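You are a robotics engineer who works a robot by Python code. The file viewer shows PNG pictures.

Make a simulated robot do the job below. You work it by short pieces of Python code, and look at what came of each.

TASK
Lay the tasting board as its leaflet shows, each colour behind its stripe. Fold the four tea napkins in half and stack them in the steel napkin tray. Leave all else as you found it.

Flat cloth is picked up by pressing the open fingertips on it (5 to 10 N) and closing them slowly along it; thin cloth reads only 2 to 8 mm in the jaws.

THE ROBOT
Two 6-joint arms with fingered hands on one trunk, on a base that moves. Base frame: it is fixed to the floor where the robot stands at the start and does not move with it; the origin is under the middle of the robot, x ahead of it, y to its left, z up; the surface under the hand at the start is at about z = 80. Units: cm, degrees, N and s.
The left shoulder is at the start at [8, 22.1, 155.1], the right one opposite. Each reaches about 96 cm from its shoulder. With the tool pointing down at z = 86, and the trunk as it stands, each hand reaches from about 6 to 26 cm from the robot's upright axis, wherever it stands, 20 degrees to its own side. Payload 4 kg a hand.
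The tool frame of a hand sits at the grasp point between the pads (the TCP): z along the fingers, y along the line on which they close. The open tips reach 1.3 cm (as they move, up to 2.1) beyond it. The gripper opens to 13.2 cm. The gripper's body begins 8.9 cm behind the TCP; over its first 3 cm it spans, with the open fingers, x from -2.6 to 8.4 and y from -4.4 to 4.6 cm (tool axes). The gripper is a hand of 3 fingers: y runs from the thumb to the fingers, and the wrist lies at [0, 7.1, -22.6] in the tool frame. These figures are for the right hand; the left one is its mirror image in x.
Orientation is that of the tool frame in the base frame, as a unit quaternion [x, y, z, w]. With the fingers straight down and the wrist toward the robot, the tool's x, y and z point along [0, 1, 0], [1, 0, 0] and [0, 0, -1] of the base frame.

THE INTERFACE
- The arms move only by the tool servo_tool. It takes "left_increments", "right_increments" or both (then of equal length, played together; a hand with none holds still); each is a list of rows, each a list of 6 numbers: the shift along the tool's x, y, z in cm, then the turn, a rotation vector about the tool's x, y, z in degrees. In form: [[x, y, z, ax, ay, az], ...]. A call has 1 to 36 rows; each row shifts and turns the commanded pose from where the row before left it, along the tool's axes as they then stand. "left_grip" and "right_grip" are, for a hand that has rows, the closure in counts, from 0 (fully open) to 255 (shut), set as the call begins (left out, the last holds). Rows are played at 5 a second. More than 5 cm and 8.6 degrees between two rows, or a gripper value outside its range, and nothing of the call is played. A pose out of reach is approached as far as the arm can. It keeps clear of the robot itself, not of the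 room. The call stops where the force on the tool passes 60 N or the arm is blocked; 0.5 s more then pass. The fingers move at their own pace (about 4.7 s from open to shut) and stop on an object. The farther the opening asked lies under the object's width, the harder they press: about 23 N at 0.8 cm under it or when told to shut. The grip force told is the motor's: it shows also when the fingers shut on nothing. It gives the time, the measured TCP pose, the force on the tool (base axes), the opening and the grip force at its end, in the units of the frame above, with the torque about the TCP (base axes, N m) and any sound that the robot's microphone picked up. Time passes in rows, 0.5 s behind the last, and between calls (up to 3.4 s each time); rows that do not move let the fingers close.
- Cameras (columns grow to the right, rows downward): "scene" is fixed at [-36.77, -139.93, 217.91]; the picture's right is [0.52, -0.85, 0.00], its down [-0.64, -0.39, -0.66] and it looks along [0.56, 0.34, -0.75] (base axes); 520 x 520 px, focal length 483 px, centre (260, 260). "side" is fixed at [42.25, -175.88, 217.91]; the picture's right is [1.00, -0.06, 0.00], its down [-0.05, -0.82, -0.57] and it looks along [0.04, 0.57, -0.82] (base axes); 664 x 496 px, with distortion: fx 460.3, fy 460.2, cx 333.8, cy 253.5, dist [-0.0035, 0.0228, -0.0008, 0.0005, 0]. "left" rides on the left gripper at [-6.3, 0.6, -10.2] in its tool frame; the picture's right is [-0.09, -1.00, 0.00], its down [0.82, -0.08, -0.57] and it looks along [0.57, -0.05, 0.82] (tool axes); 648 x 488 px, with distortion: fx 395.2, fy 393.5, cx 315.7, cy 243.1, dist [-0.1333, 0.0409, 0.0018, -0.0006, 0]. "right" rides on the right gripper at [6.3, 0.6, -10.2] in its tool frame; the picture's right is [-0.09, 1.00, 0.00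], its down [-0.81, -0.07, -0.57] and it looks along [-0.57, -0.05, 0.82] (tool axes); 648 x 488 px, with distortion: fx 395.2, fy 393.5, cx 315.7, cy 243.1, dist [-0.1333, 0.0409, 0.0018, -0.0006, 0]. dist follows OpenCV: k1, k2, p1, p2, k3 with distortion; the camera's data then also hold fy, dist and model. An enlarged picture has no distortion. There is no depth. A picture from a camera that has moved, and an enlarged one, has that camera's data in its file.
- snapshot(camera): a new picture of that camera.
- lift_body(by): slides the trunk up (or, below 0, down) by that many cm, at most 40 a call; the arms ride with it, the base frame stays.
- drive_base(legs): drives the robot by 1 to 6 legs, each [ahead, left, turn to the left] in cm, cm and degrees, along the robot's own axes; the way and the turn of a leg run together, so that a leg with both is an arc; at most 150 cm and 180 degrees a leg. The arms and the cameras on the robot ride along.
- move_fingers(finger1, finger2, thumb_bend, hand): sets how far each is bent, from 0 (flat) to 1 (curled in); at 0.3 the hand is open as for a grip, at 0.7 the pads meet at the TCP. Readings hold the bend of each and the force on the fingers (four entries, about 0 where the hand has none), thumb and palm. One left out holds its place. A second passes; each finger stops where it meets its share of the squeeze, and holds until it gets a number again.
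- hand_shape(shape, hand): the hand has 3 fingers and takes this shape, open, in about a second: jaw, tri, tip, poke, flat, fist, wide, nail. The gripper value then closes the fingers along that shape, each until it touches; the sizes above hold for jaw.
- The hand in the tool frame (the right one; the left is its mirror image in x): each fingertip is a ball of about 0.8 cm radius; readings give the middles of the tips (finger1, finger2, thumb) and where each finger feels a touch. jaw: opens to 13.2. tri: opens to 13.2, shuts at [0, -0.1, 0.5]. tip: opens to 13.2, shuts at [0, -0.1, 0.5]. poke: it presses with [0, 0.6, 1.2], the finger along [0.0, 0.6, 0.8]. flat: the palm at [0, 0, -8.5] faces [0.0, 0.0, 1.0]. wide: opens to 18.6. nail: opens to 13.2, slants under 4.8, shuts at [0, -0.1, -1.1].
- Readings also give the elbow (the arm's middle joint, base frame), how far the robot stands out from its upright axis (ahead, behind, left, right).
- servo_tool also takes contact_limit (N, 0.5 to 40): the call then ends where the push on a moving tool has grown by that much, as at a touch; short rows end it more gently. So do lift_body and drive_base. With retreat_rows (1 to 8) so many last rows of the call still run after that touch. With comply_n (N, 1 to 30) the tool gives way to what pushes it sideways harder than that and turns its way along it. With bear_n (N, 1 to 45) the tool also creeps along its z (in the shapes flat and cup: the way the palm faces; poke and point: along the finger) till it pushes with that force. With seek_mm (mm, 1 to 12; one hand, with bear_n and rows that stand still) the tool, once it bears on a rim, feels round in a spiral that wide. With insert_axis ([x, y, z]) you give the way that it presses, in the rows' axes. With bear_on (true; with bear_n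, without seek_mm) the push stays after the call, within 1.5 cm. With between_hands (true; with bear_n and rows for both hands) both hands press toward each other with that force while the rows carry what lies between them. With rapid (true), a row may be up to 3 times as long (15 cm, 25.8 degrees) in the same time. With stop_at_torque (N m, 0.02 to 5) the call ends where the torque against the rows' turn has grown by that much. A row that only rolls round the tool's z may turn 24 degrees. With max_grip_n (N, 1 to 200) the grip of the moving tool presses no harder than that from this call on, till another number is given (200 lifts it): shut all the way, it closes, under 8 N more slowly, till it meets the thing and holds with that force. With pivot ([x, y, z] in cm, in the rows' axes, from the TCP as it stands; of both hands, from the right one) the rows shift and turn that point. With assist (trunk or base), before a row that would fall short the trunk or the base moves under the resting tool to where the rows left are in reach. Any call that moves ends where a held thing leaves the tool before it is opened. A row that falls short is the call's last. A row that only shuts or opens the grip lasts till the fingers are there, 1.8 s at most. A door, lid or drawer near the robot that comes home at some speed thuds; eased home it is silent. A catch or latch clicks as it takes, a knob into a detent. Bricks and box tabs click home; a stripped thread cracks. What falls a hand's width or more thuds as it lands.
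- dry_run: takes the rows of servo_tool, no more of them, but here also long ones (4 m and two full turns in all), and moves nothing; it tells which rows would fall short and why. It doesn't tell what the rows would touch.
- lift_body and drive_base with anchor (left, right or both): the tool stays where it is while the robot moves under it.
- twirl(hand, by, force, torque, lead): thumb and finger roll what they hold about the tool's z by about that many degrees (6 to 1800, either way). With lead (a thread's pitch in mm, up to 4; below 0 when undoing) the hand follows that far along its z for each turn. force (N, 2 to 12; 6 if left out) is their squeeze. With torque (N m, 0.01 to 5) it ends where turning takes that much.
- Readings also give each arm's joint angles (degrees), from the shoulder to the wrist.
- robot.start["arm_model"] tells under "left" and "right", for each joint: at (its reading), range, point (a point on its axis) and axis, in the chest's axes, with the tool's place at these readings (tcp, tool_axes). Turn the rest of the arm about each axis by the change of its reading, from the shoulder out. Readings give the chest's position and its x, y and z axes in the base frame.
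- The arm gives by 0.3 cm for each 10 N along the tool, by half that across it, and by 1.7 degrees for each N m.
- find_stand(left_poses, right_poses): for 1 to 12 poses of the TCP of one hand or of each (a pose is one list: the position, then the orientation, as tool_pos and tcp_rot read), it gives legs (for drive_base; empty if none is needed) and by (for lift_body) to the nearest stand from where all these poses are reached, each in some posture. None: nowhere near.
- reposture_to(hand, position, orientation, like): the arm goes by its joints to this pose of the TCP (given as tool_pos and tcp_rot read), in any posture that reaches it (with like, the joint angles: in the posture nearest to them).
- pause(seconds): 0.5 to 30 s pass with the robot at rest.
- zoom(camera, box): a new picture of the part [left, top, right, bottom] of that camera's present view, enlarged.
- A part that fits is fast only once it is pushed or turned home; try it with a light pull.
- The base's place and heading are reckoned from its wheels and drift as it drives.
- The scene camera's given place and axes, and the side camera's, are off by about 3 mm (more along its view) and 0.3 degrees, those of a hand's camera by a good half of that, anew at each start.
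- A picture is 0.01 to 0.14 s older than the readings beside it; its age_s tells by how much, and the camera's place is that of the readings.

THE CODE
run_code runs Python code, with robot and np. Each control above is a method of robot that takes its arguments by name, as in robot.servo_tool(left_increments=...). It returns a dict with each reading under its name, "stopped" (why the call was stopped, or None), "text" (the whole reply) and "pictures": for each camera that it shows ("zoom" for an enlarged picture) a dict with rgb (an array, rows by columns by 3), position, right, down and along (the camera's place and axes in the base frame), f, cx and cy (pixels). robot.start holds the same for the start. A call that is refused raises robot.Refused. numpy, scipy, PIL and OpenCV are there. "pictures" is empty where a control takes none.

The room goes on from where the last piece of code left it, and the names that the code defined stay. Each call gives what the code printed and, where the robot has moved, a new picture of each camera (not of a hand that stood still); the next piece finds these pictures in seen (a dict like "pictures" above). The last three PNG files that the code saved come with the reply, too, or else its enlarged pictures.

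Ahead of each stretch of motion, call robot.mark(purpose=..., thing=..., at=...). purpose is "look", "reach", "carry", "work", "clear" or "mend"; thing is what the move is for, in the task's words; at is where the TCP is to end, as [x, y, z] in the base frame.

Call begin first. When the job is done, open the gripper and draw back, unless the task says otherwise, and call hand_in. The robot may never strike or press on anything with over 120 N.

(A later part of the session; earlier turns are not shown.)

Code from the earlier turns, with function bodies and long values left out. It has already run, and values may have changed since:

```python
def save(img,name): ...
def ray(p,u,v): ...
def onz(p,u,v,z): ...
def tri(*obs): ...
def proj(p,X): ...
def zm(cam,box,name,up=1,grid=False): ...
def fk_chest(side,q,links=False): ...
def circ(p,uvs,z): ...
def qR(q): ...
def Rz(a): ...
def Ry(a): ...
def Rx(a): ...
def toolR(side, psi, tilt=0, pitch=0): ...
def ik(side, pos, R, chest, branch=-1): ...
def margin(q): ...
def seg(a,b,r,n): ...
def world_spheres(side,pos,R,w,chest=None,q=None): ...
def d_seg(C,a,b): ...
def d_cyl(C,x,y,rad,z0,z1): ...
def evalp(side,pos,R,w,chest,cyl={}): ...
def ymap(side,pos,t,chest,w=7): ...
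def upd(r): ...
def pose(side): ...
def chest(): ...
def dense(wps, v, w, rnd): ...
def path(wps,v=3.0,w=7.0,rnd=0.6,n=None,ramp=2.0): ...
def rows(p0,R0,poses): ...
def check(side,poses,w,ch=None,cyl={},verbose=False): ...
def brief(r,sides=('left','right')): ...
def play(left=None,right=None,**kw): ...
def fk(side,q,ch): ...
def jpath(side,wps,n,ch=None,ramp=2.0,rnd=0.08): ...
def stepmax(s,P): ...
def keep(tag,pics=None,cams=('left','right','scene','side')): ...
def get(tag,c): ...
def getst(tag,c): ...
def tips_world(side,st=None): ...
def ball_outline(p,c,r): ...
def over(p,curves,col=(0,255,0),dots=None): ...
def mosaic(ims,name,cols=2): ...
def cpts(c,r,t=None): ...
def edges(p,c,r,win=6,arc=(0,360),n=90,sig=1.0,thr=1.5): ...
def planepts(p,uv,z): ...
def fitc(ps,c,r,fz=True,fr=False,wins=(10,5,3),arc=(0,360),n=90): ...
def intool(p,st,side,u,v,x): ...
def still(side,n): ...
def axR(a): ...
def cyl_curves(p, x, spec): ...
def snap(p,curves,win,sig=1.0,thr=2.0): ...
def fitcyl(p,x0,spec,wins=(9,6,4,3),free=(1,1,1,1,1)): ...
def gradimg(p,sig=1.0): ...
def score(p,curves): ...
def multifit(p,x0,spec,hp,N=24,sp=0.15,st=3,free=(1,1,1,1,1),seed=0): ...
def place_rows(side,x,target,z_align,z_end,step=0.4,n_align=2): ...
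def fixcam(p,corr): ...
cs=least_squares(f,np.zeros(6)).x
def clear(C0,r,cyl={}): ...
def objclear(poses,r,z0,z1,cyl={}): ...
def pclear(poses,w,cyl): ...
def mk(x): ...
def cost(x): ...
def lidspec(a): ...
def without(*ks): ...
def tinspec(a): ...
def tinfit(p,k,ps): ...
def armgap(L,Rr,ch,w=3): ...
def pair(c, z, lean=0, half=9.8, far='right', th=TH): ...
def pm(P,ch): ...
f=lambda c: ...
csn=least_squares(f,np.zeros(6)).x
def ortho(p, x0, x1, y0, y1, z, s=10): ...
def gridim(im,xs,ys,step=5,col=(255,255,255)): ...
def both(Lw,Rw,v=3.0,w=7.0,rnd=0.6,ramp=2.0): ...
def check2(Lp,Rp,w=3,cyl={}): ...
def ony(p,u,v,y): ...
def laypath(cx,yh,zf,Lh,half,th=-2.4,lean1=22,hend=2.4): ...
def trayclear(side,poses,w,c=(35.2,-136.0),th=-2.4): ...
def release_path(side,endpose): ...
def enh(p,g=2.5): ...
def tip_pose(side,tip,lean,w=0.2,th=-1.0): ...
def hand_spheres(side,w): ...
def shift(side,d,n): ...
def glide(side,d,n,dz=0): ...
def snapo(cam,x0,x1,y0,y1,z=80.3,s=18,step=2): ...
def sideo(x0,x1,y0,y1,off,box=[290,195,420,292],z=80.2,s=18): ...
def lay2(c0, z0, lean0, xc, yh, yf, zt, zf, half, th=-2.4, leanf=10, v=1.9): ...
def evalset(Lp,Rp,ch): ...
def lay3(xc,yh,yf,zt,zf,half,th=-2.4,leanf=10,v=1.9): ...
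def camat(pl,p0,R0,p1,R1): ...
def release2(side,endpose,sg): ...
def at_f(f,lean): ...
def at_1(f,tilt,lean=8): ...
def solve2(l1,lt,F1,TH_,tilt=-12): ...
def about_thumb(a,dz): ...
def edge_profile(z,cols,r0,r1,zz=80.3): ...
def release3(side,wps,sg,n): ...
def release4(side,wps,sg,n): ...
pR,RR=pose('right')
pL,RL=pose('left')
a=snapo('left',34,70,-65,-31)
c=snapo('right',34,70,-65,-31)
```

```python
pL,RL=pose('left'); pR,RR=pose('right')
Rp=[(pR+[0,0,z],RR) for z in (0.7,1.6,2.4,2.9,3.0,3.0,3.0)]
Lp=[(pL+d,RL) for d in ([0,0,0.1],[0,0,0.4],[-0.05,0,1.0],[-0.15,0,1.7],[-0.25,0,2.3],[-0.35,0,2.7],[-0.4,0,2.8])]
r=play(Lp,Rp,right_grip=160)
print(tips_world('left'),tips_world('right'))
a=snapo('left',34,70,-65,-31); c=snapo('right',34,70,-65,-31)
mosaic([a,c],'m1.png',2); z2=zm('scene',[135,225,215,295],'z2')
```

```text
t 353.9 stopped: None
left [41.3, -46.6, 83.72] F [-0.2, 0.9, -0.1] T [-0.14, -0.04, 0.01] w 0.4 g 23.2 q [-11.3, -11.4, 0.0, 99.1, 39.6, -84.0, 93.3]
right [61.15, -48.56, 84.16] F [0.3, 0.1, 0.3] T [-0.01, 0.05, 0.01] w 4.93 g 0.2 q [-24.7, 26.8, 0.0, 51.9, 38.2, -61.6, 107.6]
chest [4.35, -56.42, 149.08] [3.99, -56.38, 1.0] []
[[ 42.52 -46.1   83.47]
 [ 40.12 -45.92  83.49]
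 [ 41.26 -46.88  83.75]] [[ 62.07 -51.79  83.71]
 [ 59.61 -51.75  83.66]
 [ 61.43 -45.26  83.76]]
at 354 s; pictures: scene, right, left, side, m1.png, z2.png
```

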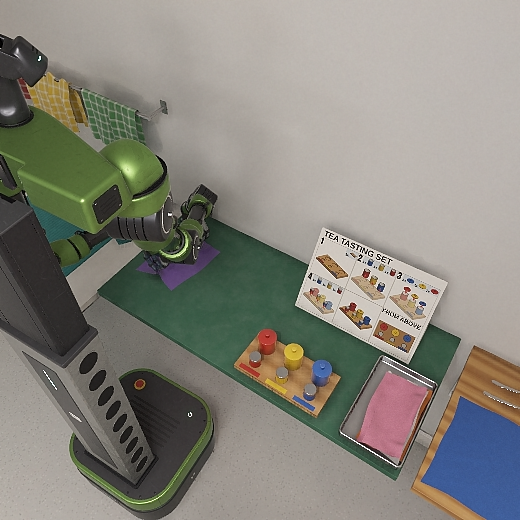

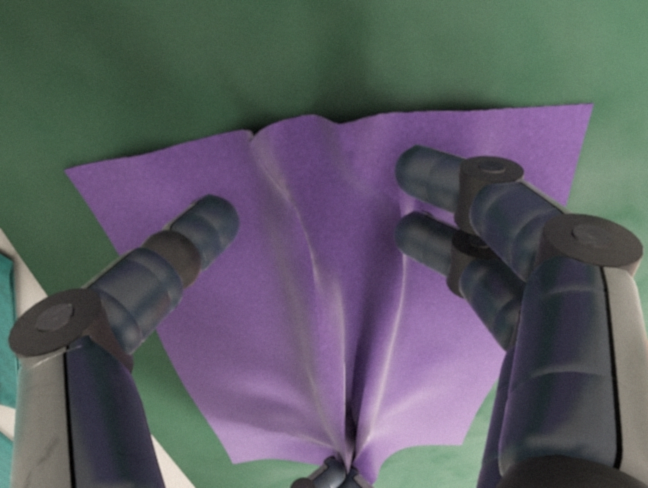

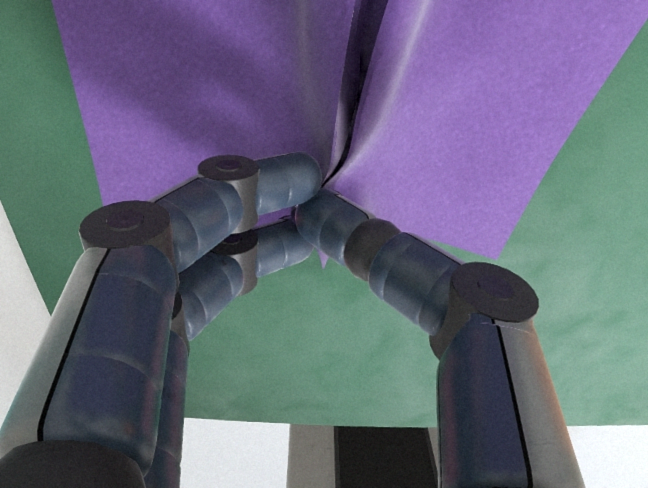

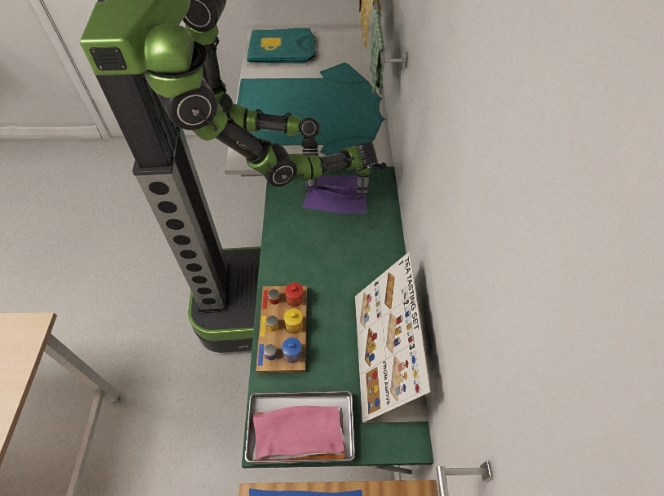

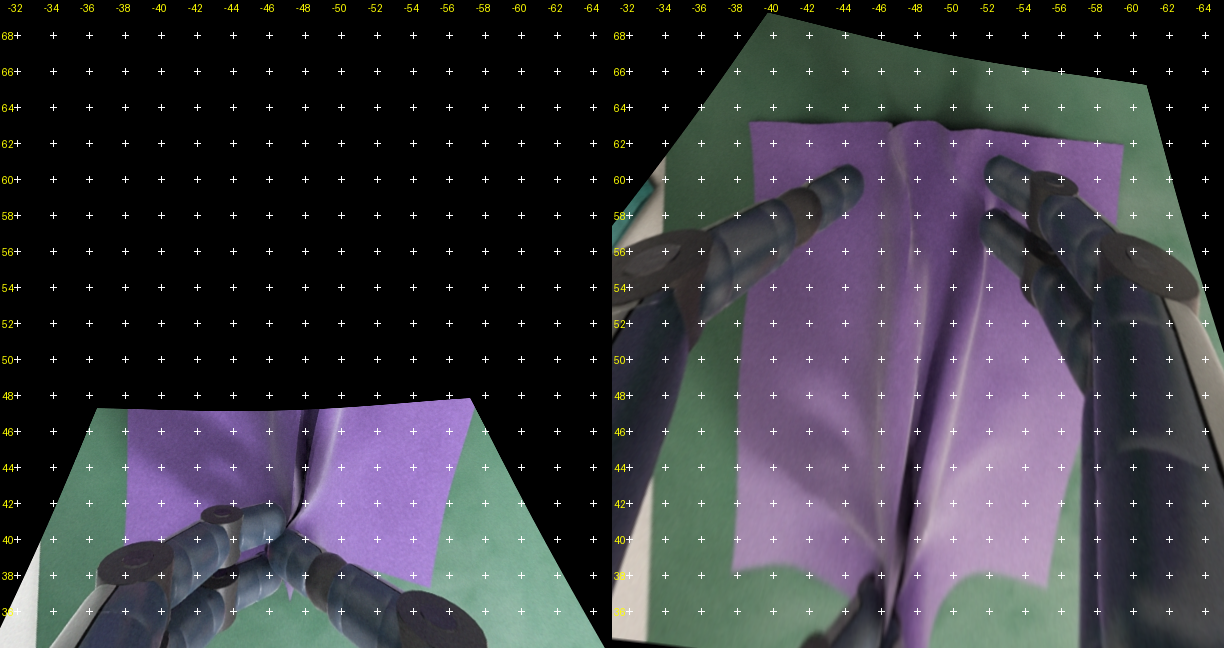

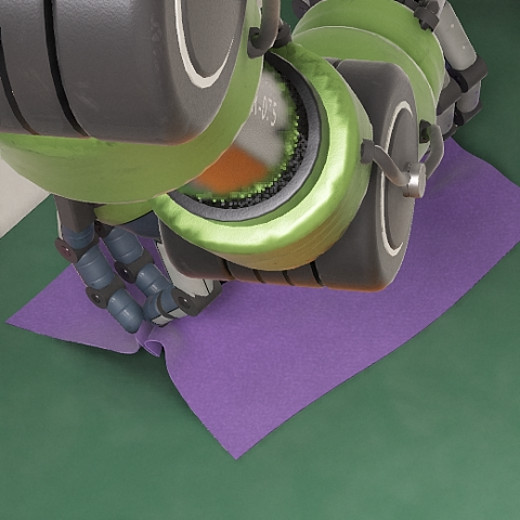

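```python
GR=(np.array([60.4,-48.6,81.85]),toolR('right',-95.5,0,-0.45))
Rp=path([pose('right'),(GR[0]+[0,0,1.0],GR[1]),GR],v=0.6,ramp=1,rnd=0.4)
r=play(None,Rp,right_grip=168)
r=play(None,still('right',5),bear_n=7)
print(tips_world('right'))
snapo('right',34,70,-65,-31).save('m1.png')
```

```text
t 355.5 stopped: None
right [60.43, -48.63, 81.76] F [0.4, -0.2, 0.3] T [0.02, 0.08, 0.04] w 4.46 g 0.1 q [-24.9, 27.3, 0.0, 46.9, 39.8, -57.9, 104.6]
chest [4.36, -56.42, 149.08] [3.99, -56.38, 1.0] []
t 356.7 stopped: None
right [60.45, -48.58, 81.46] F [-0.7, -0.8, 7.8] T [0.03, 0.13, 0.08] w 4.53 g 0.1 q [-24.9, 27.8, 0.0, 45.4, 40.4, -57.1, 103.7]
chest [4.25, -56.44, 149.08] [3.98, -56.39, 1.0] []
[[ 61.37 -51.64  80.93]
 [ 59.   -51.47  80.96]
 [ 60.72 -45.52  81.04]]
at 357 s; pictures: scene, right, side, m1.png
```

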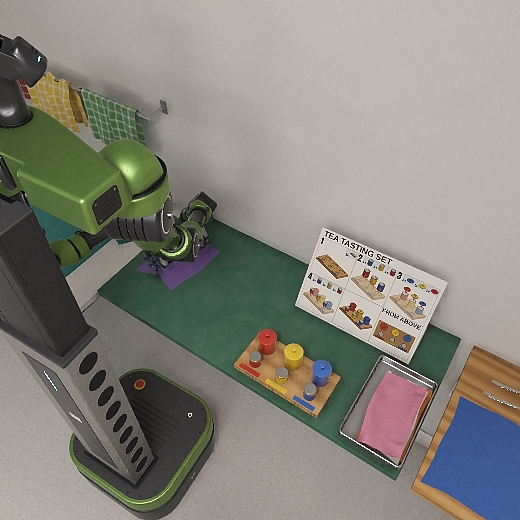

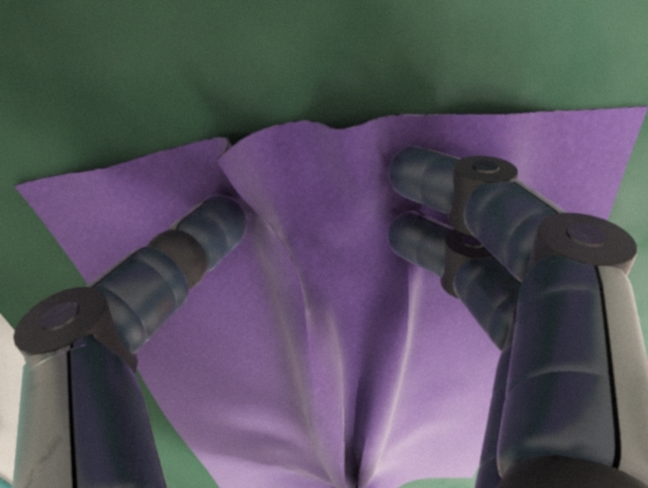

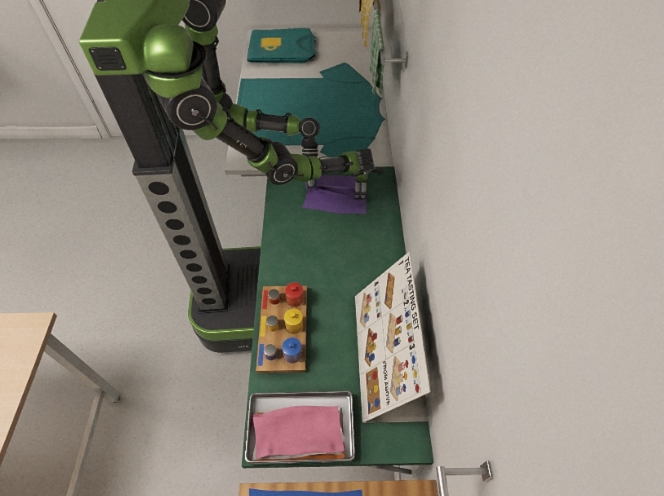

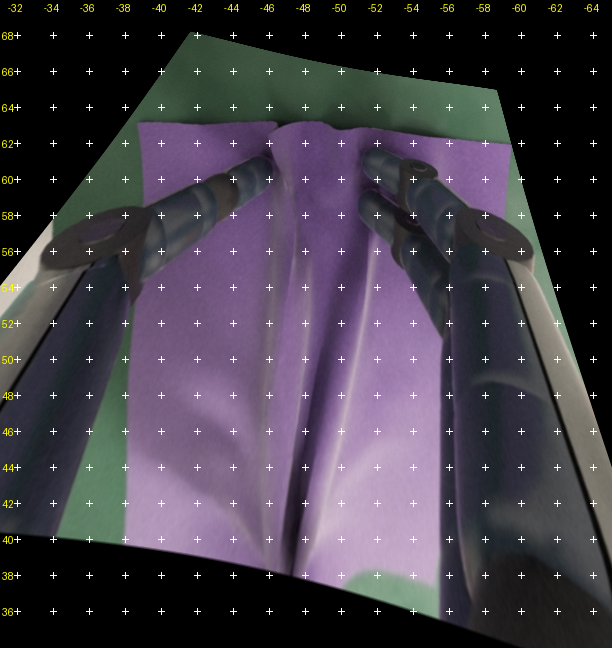

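```python
r=play(None,still('right',7),right_grip=255,bear_n=7)
if r['stopped'] and r['right_grip_force']<15: r=play(None,still('right',5),right_grip=255,bear_n=7)
print(tips_world('right'),r['left_width'])
snapo('right',34,70,-65,-31).save('m1.png'); z3=zm('right',[210,100,430,300],'z3'); z2=zm('scene',[135,225,215,295],'z2')
```

```text
t 359.8 stopped: None
right [60.53, -48.6, 81.23] F [0.6, -1.7, 7.7] T [-0.01, 0.08, 0.03] w 1.05 g 22.8 q [-24.9, 28.0, 0.0, 44.5, 40.6, -56.5, 103.2]
chest [4.24, -56.46, 149.08] [3.99, -56.39, 1.0] []
[[ 61.77 -49.11  81.05]
 [ 59.28 -48.77  81.01]
 [ 60.62 -47.91  81.3 ]] 0.4
at 360 s; pictures: scene, right, side, m1.png, z3.png, z2.png
```

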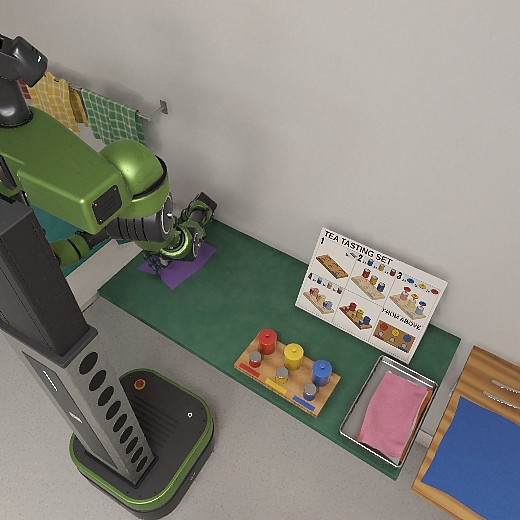

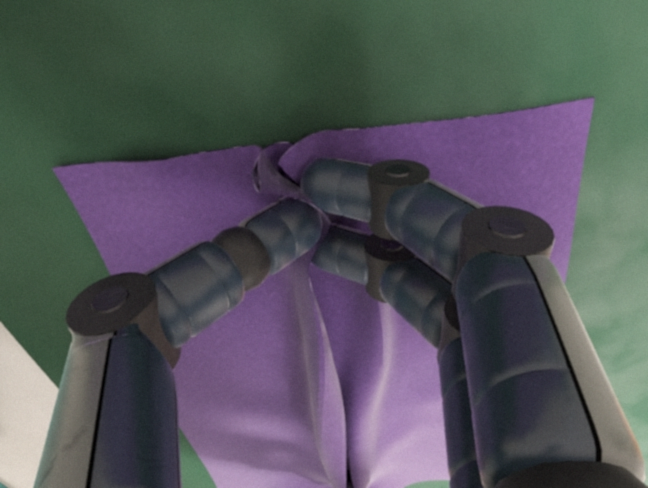

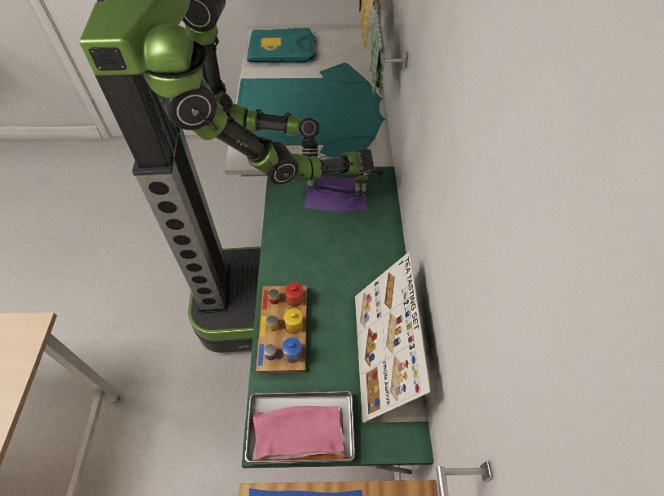

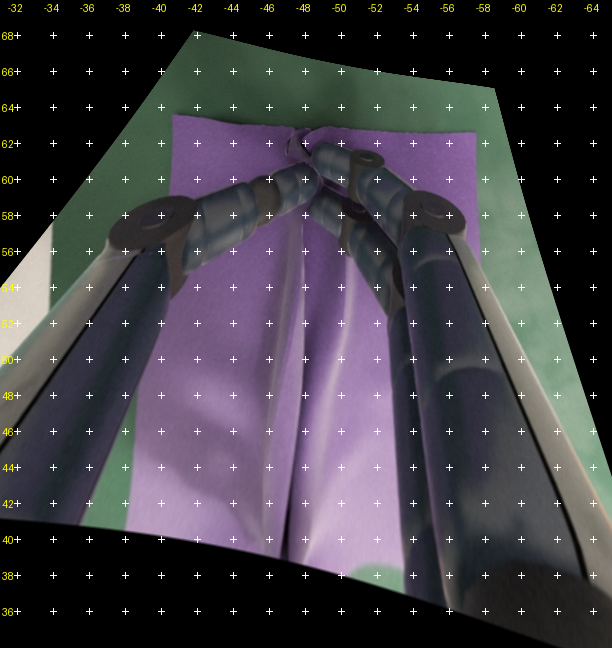

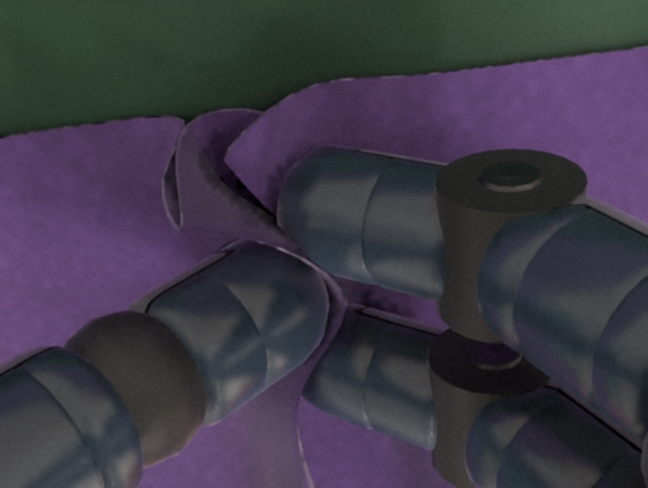

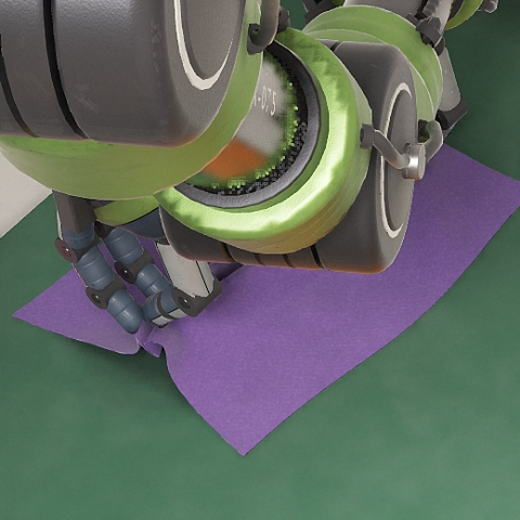

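```python
pL,RL=pose('left'); pR,RR=pose('right'); print(np.linalg.norm(pR-pL))
A=pair((50.6,-47.6),85.5,0,9.65,th=-5.5); B=pair((48.0,-48.5),90.0,3,9.65,th=-4.5)
Rp=path([(pR,RR),(pR+[0,0,1.5],RR),A[1],B[1]],v=1.4,ramp=2.5)
dL=path([(pL,RL),(pL+[0,0,0.5],RL),A[0],B[0]],v=0.05,ramp=0.01); zL=np.array([a[0][2] for a in dL])
Lp=[dL[int(np.argmin(np.abs(zL-(z+np.clip((86-z)/(86-81.23),0,1)*2.5))))] for z in [a[0][2] for a in Rp]]; Lp[-1]=B[0]
check2(Lp,Rp,w=1); print([round(float(np.linalg.norm(a[0]-b[0])),2) for a,b in zip(Lp,Rp)])
robot.mark(purpose='work',thing='purple tea napkin (fold in half)',at=[float(x) for x in np.round(B[0][0],1)])
r=play(Lp,Rp)
z3=zm('right',[170,20,470,280],'z3'); z2=zm('scene',[125,215,215,295],'z2'); z1=zm('side',[280,150,390,232],'z1')
```

```text
19.51109940521036
left 10 rows; joint margin 25.4 at 9; clearance 25.7 (wall) at 0; max dq 3
right 10 rows; joint margin 23.8 at 0; clearance 6.4 (wall) at 0; max dq 4
arm gap 5.6 (np.float64(1.3), np.float64(0.77)) (np.float64(1.25), np.float64(0.76))
[19.5, 19.44, 19.42, 19.35, 19.27, 19.31, 19.3, 19.31, 19.3, 19.3]
t 362.2 stopped: None
left [38.37, -47.76, 89.97] F [-0.1, 0.4, 0.1] T [-0.06, -0.01, 0.01] w 0.4 g 23.3 q [-16.8, -15.5, 0.0, 113.5, 36.2, -89.7, 103.7]
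right [57.49, -49.32, 89.68] F [0.4, 0.2, -0.4] T [0.0, 0.07, 0.02] w 0.84 g 22.7 q [-24.3, 17.2, 0.0, 75.2, 38.3, -72.2, 114.2]
chest [4.29, -56.44, 149.08] [3.99, -56.39, 1.0] []
at 362 s; pictures: scene, right, left, side, z3.png, z2.png, z1.png
```

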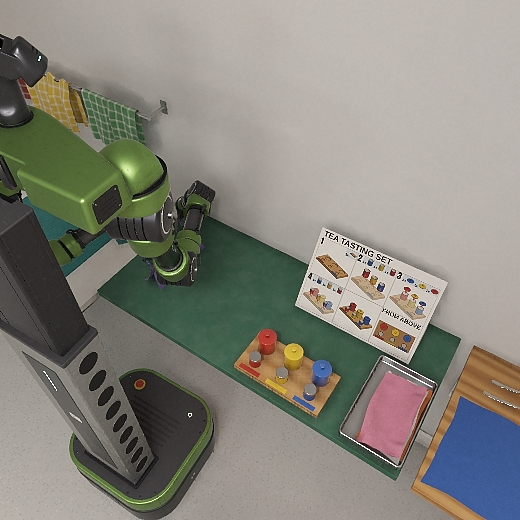

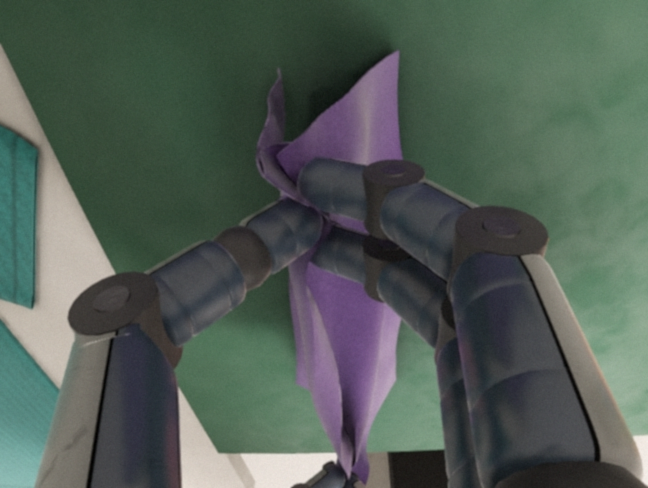

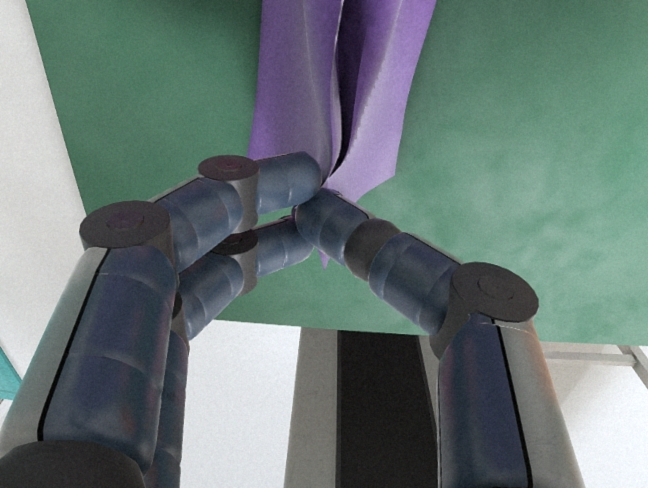

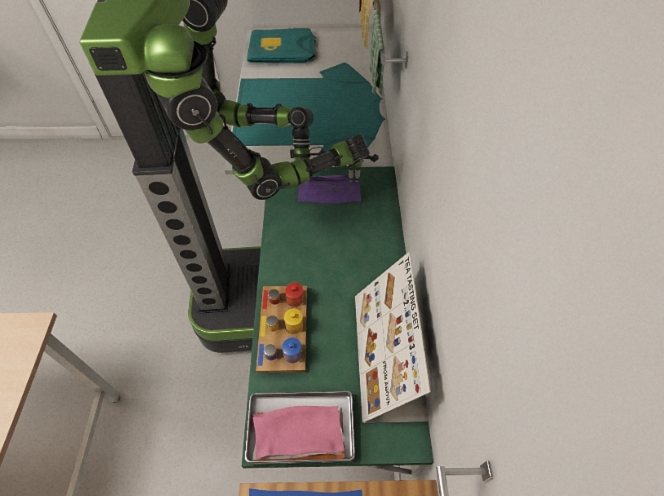

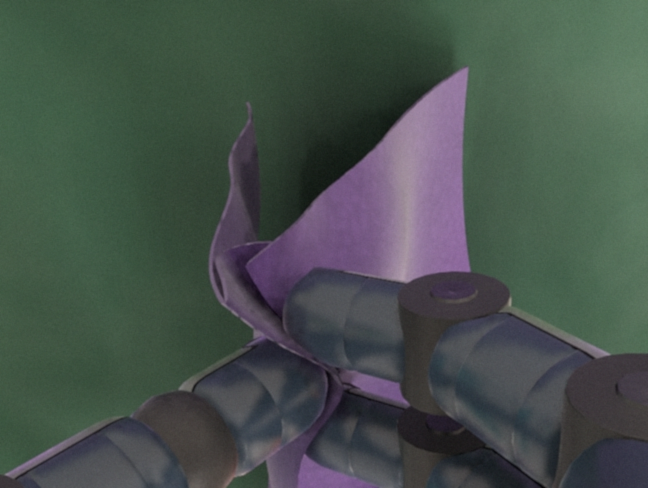

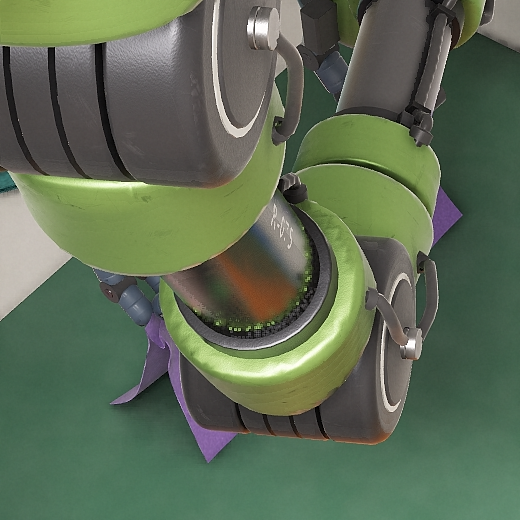

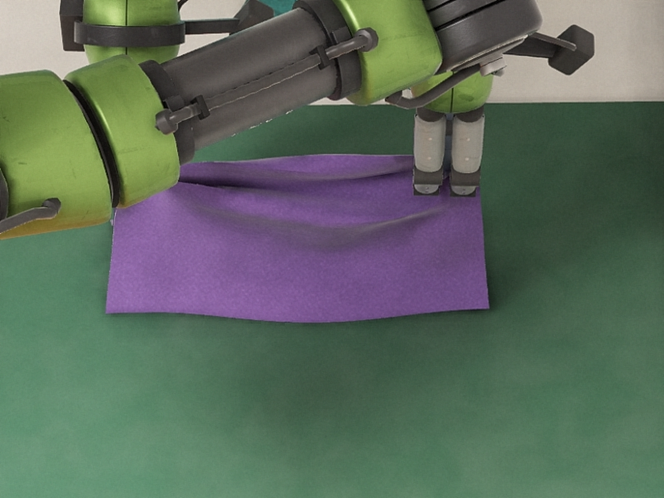

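```python
C=pair((40.9,-51.6),104.3,13,9.65,th=-2.6)
Lp,Rp=both([pose('left'),C[0]],[pose('right'),C[1]],v=1.9,ramp=2.5)
check2(Lp,Rp,w=1)
robot.mark(purpose='work',thing='purple tea napkin (fold in half)',at=[float(x) for x in np.round(C[0][0],1)])
r=play(Lp,Rp)
z3=zm('right',[200,10,480,240],'z3'); z1=zm('side',[262,120,382,210],'z1'); z2=zm('scene',[100,210,210,320],'z2')
```

```text
left 12 rows; joint margin 8.7 at 11; clearance 27.1 (railL) at 0; max dq 3
right 12 rows; joint margin 25.4 at 11; clearance 9.5 (wall) at 0; max dq 4
arm gap 5.5 (np.float64(1.7), np.float64(1.06)) (np.float64(1.71), np.float64(1.08))
t 365.4 stopped: None
left [31.24, -51.2, 104.31] F [-0.1, 0.7, 0.9] T [-0.12, -0.02, 0.0] w 0.4 g 22.6 q [-39.0, -14.6, 0.0, 138.8, 22.4, -106.3, 135.3]
right [50.57, -52.1, 104.28] F [-0.2, -0.3, 0.0] T [0.06, 0.0, -0.01] w 0.81 g 23.2 q [-20.1, 6.5, 0.0, 111.1, 46.9, -89.7, 125.7]
chest [4.26, -56.47, 149.08] [3.99, -56.38, 1.0] []
at 366 s; pictures: scene, right, left, side, z3.png, z1.png, z2.png
```

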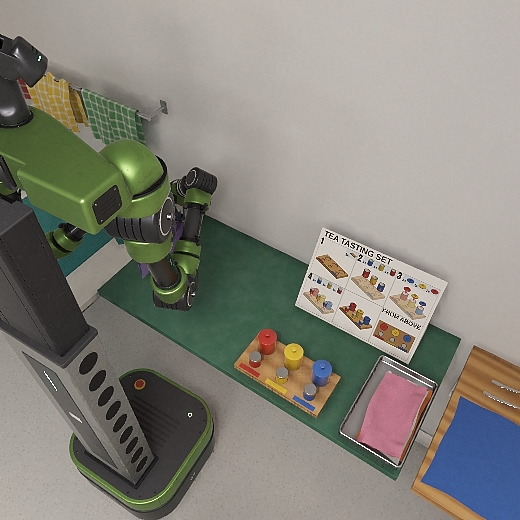

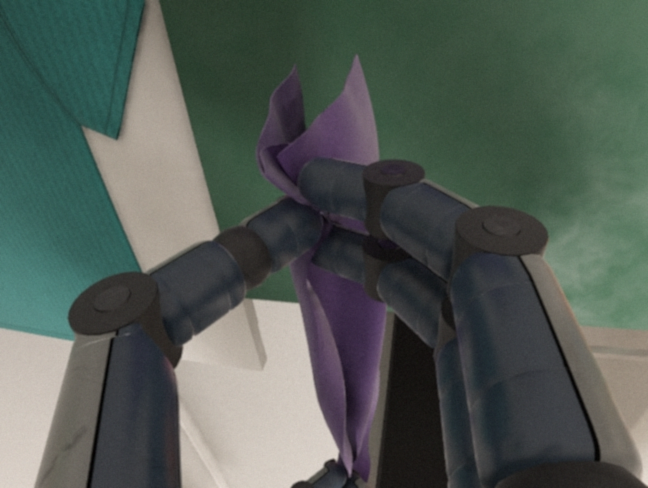

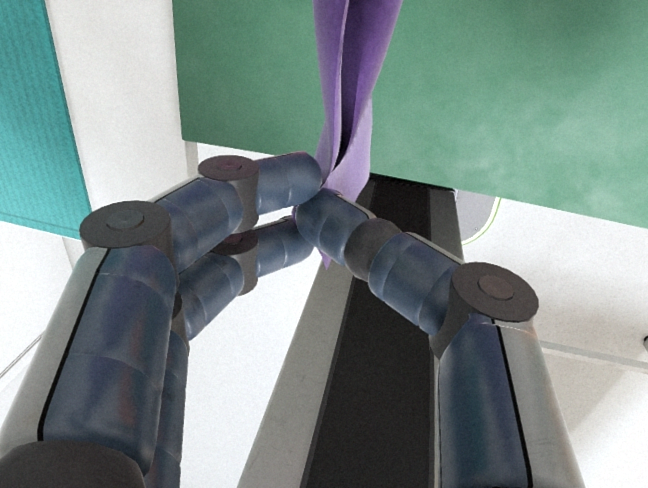

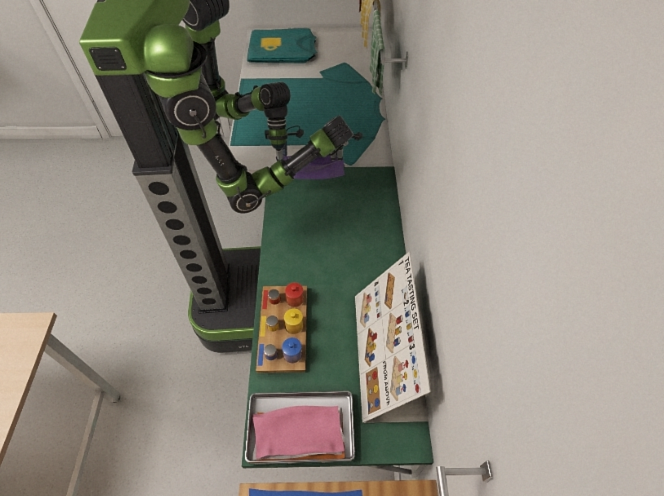

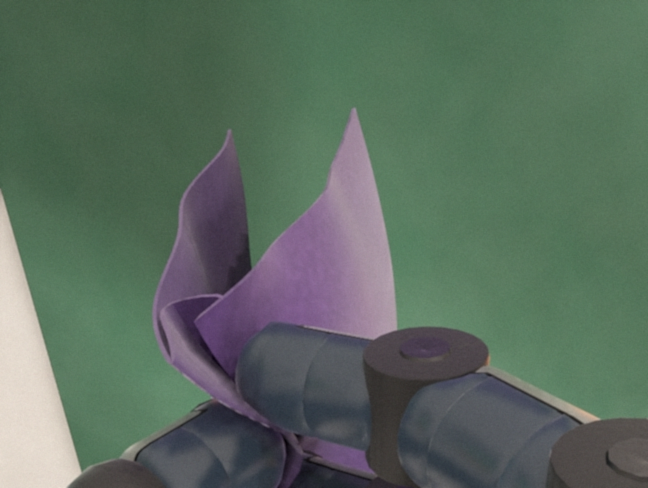

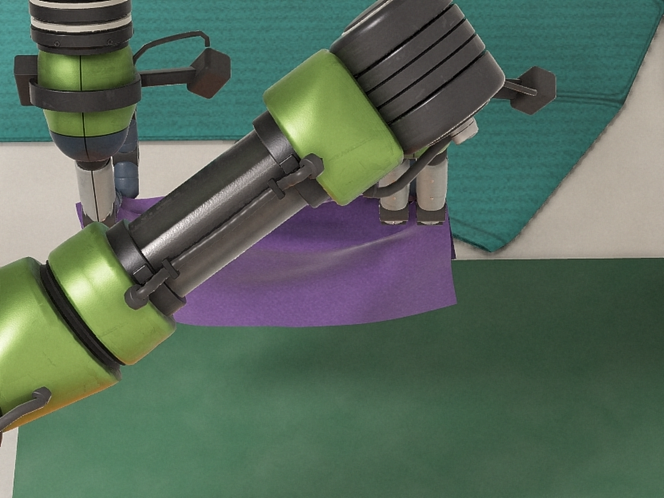

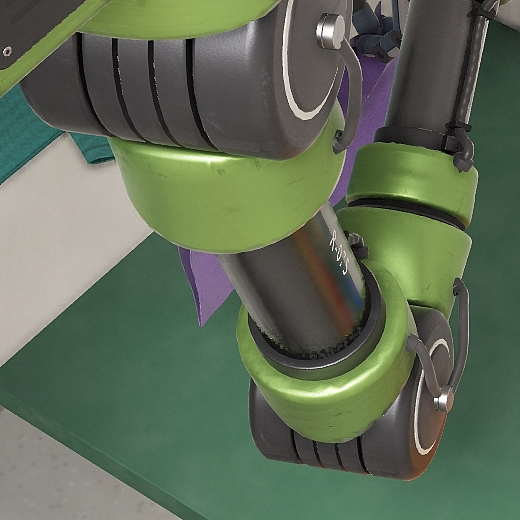

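```python
s1=fixcam(z1,cs); s1['position']=s1['position']+[-0.2,-0.75,0]
print('far -y',tri((s1,456,303),(z3,354,107))); print('far +y',tri((s1,455,259),(z3,230,129)))
s2=fixcam(z2,csn); s2['position']=s2['position']+[-0.2,-0.75,0]
for uv in [(201,326),(199,305)]: print([np.round(onz(s2,*uv,z),1) for z in (92,93,94,95,96)])
for uv in [(180,323),(260,327),(340,324),(400,317),(456,303)]: print(uv,[np.round(ony(s1,*uv,y),1) for y in (-51,-52,-53)])
z2=zm('scene',[128,255,158,285],'z2')
```

```text
far -y (array([ 53.69, -52.23,  94.16]), [0.05, 0.05])
far +y (array([ 53.77, -49.58,  95.63]), [0.03, 0.03])
[array([ 29.4, -50.9,  92. ]), array([ 28.9, -51.6,  93. ]), array([ 28.4, -52.3,  94. ]), array([ 27.9, -53. ,  95. ]), array([ 27.3, -53.6,  96. ])]
[array([ 30.8, -49.5,  92. ]), array([ 30.3, -50.2,  93. ]), array([ 29.8, -50.9,  94. ]), array([ 29.2, -51.6,  95. ]), array([ 28.7, -52.3,  96. ])]
(180, 323) [array([ 35. , -51. ,  92.2]), array([ 35.1, -52. ,  93.2]), array([ 35.2, -53. ,  94.3])]
(260, 327) [array([ 40.4, -51. ,  91.5]), array([ 40.4, -52. ,  92.5]), array([ 40.4, -53. ,  93.5])]
(340, 324) [array([ 45.9, -51. ,  91.4]), array([ 45.8, -52. ,  92.5]), array([ 45.8, -53. ,  93.5])]
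(400, 317) [array([ 50. , -51. ,  91.8]), array([ 49.9, -52. ,  92.9]), array([ 49.8, -53. ,  93.9])]
(456, 303) [array([ 53.8, -51. ,  92.9]), array([ 53.7, -52. ,  93.9]), array([ 53.6, -53. ,  95. ])]
at 366 s; pictures: z2.png
```

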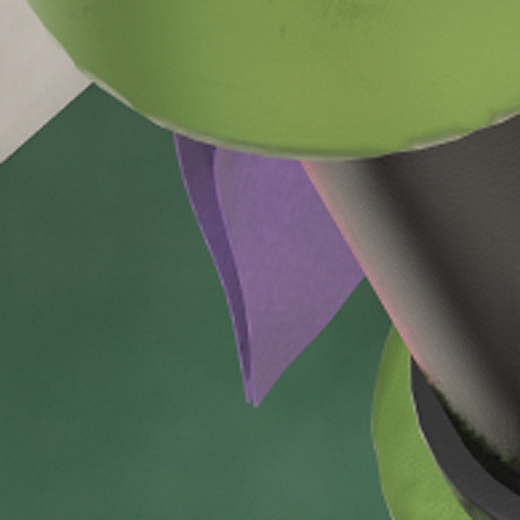

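```python
robot.mark(purpose='carry',thing='purple tea napkin',at=[25.8,-141.0,84.7])
r=upd(robot.drive_base(legs=[[-6.7,-76.3,0]])); brief(r)
a=snapo('left',16,56,-152,-112,z=81.6,s=14); b=snapo('right',16,56,-152,-112,z=81.6,s=14)
a2=snapo('left',16,56,-152,-112,z=83,s=14); b2=snapo('right',16,56,-152,-112,z=83,s=14)
mosaic([a,b,a2,b2],'m1.png',2)
```

```text
t 369.9 stopped: None
left [26.34, -125.78, 104.28] F [-0.3, 0.4, 0.6] T [-0.08, -0.06, 0.0] w 0.4 g 23.1 q [-39.0, -14.6, 0.0, 138.8, 22.4, -106.3, 135.3]
right [45.7, -126.62, 104.3] F [0.0, -0.5, -0.3] T [0.11, 0.0, 0.01] w 0.81 g 22.7 q [-20.1, 6.6, 0.0, 111.1, 46.9, -89.7, 125.7]
chest [-0.64, -131.04, 149.08] [-0.85, -131.34, 1.2] []
at 370 s; pictures: scene, right, left, side, m1.png
```

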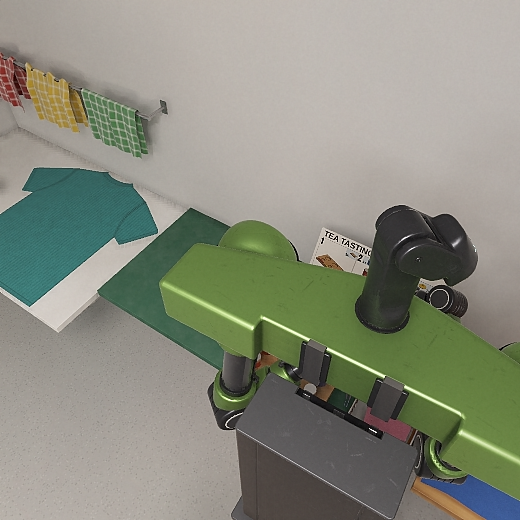

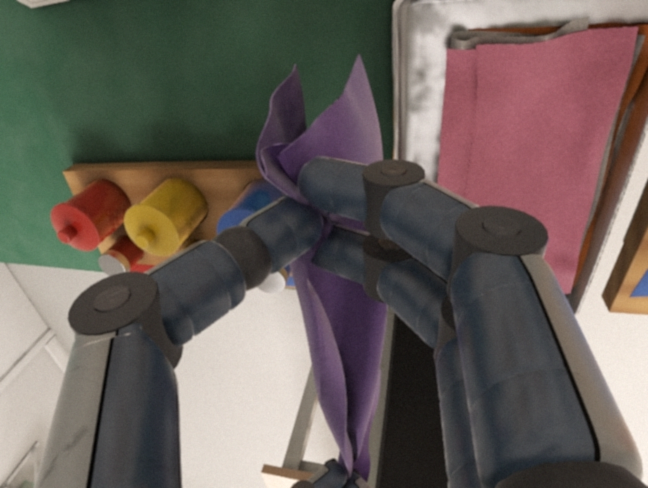

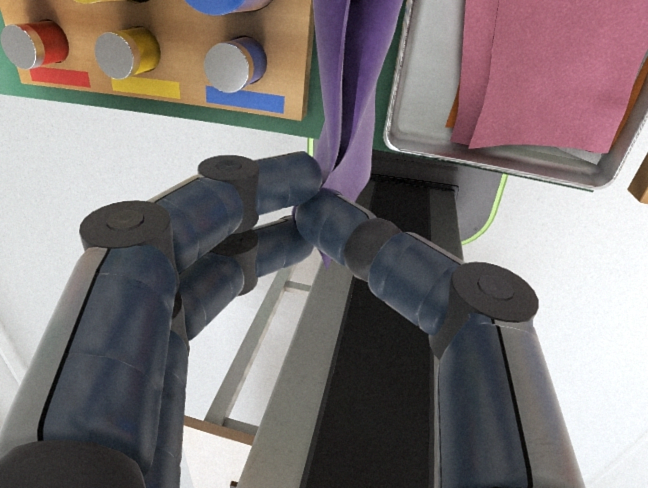

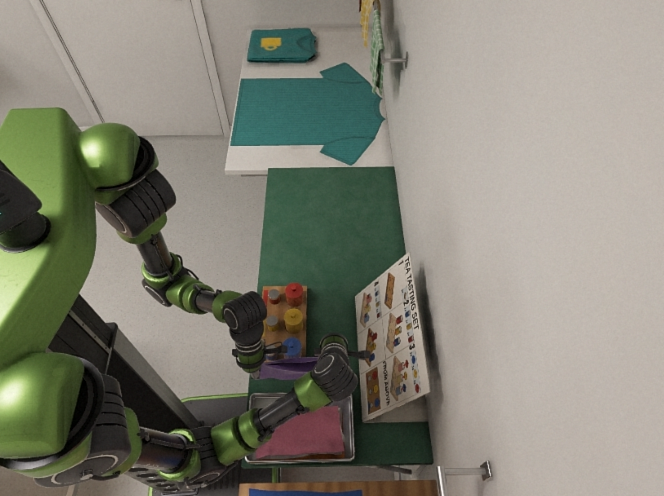

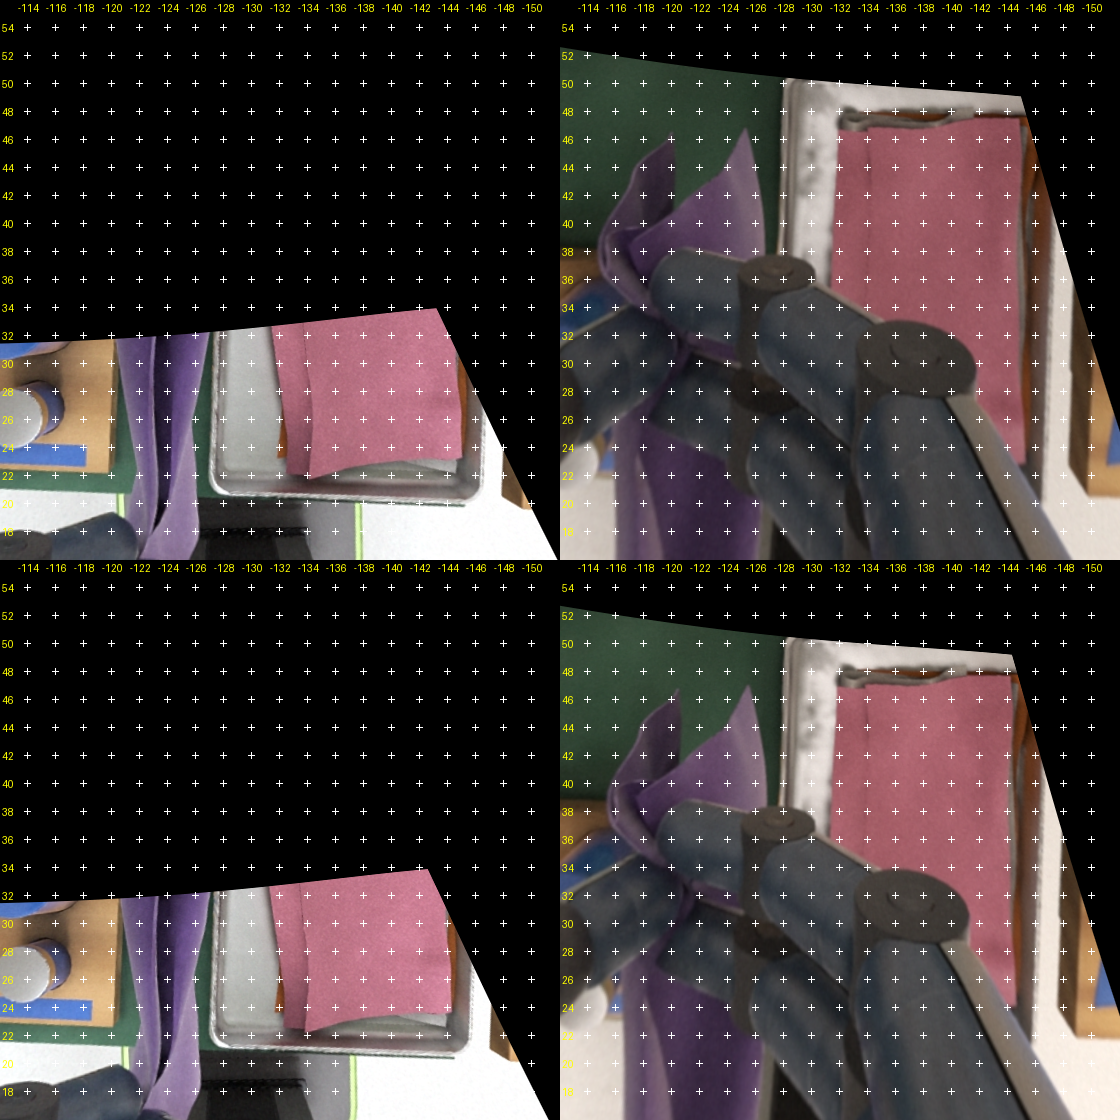

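```python
OFF=np.array([0.25,3.05,-0.3])+[0.65,0.5,0]; TC=(35.95,-137.1)
hh=9.65
W=[pair((35.8,-125.4),97.0,13,hh,th=-2.4),pair((35.7,-125.3),92.4,13,hh,th=-2.4),pair((35.6,-130.0),91.7,12,hh,th=-2.4),pair((35.15,-141.2),84.7,11,hh,th=-2.4)]
Lp,Rp=both([pose('left')]+[w[0] for w in W],[pose('right')]+[w[1] for w in W],v=1.8,rnd=0.55,ramp=2.5)
check2(Lp,Rp,w=1); print(trayclear('left',Lp,1,c=TC),trayclear('right',Rp,1,c=TC))
print([np.round((a[0]+b[0])/2,1).tolist()[1:] for a,b in zip(Lp,Rp)])
r=play(Lp,Rp)
a=snapo('left',16,56,-152,-122,z=82,s=18); b=snapo('right',16,56,-152,-122,z=82,s=18)
mosaic([a,b],'m1.png',2); z1=zm('side',[240,385,360,475],'z1')
```

```text
left 20 rows; joint margin 9.2 at 0; clearance 24.5 (leaf) at 19; max dq 3
right 20 rows; joint margin 25.6 at 0; clearance 8.7 (leaf) at 15; max dq 2
arm gap 4.9 (np.float64(1.7), np.float64(0.35)) (np.float64(1.7), np.float64(0.35))
1.79 1.79
[[-126.2, 104.0], [-126.1, 102.9], [-125.9, 101.3], [-125.7, 99.6], [-125.5, 97.9], [-125.4, 96.2], [-125.4, 94.5], [-125.5, 93.0], [-126.6, 92.2], [-128.3, 92.0], [-129.9, 91.6], [-131.4, 90.8], [-132.8, 89.9], [-134.3, 89.0], [-135.7, 88.1], [-137.2, 87.2], [-138.6, 86.3], [-140.0, 85.4], [-140.9, 84.9], [-141.2, 84.7]]
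t 374.6 stopped: None
left [25.49, -140.96, 84.71] F [0.0, 1.3, 1.2] T [-0.22, 0.02, 0.01] w 0.4 g 23.3 q [-58.5, -5.0, 0.0, 96.1, 17.4, -67.7, 141.8]
right [44.8, -141.74, 84.64] F [0.2, -0.3, 0.3] T [0.04, 0.05, 0.03] w 0.81 g 23.3 q [0.9, -1.8, 0.0, 88.0, 51.5, -85.4, 88.5]
chest [-0.64, -131.33, 149.08] [-0.85, -131.37, 1.2] []
at 375 s; pictures: scene, right, left, side, m1.png, z1.png
```

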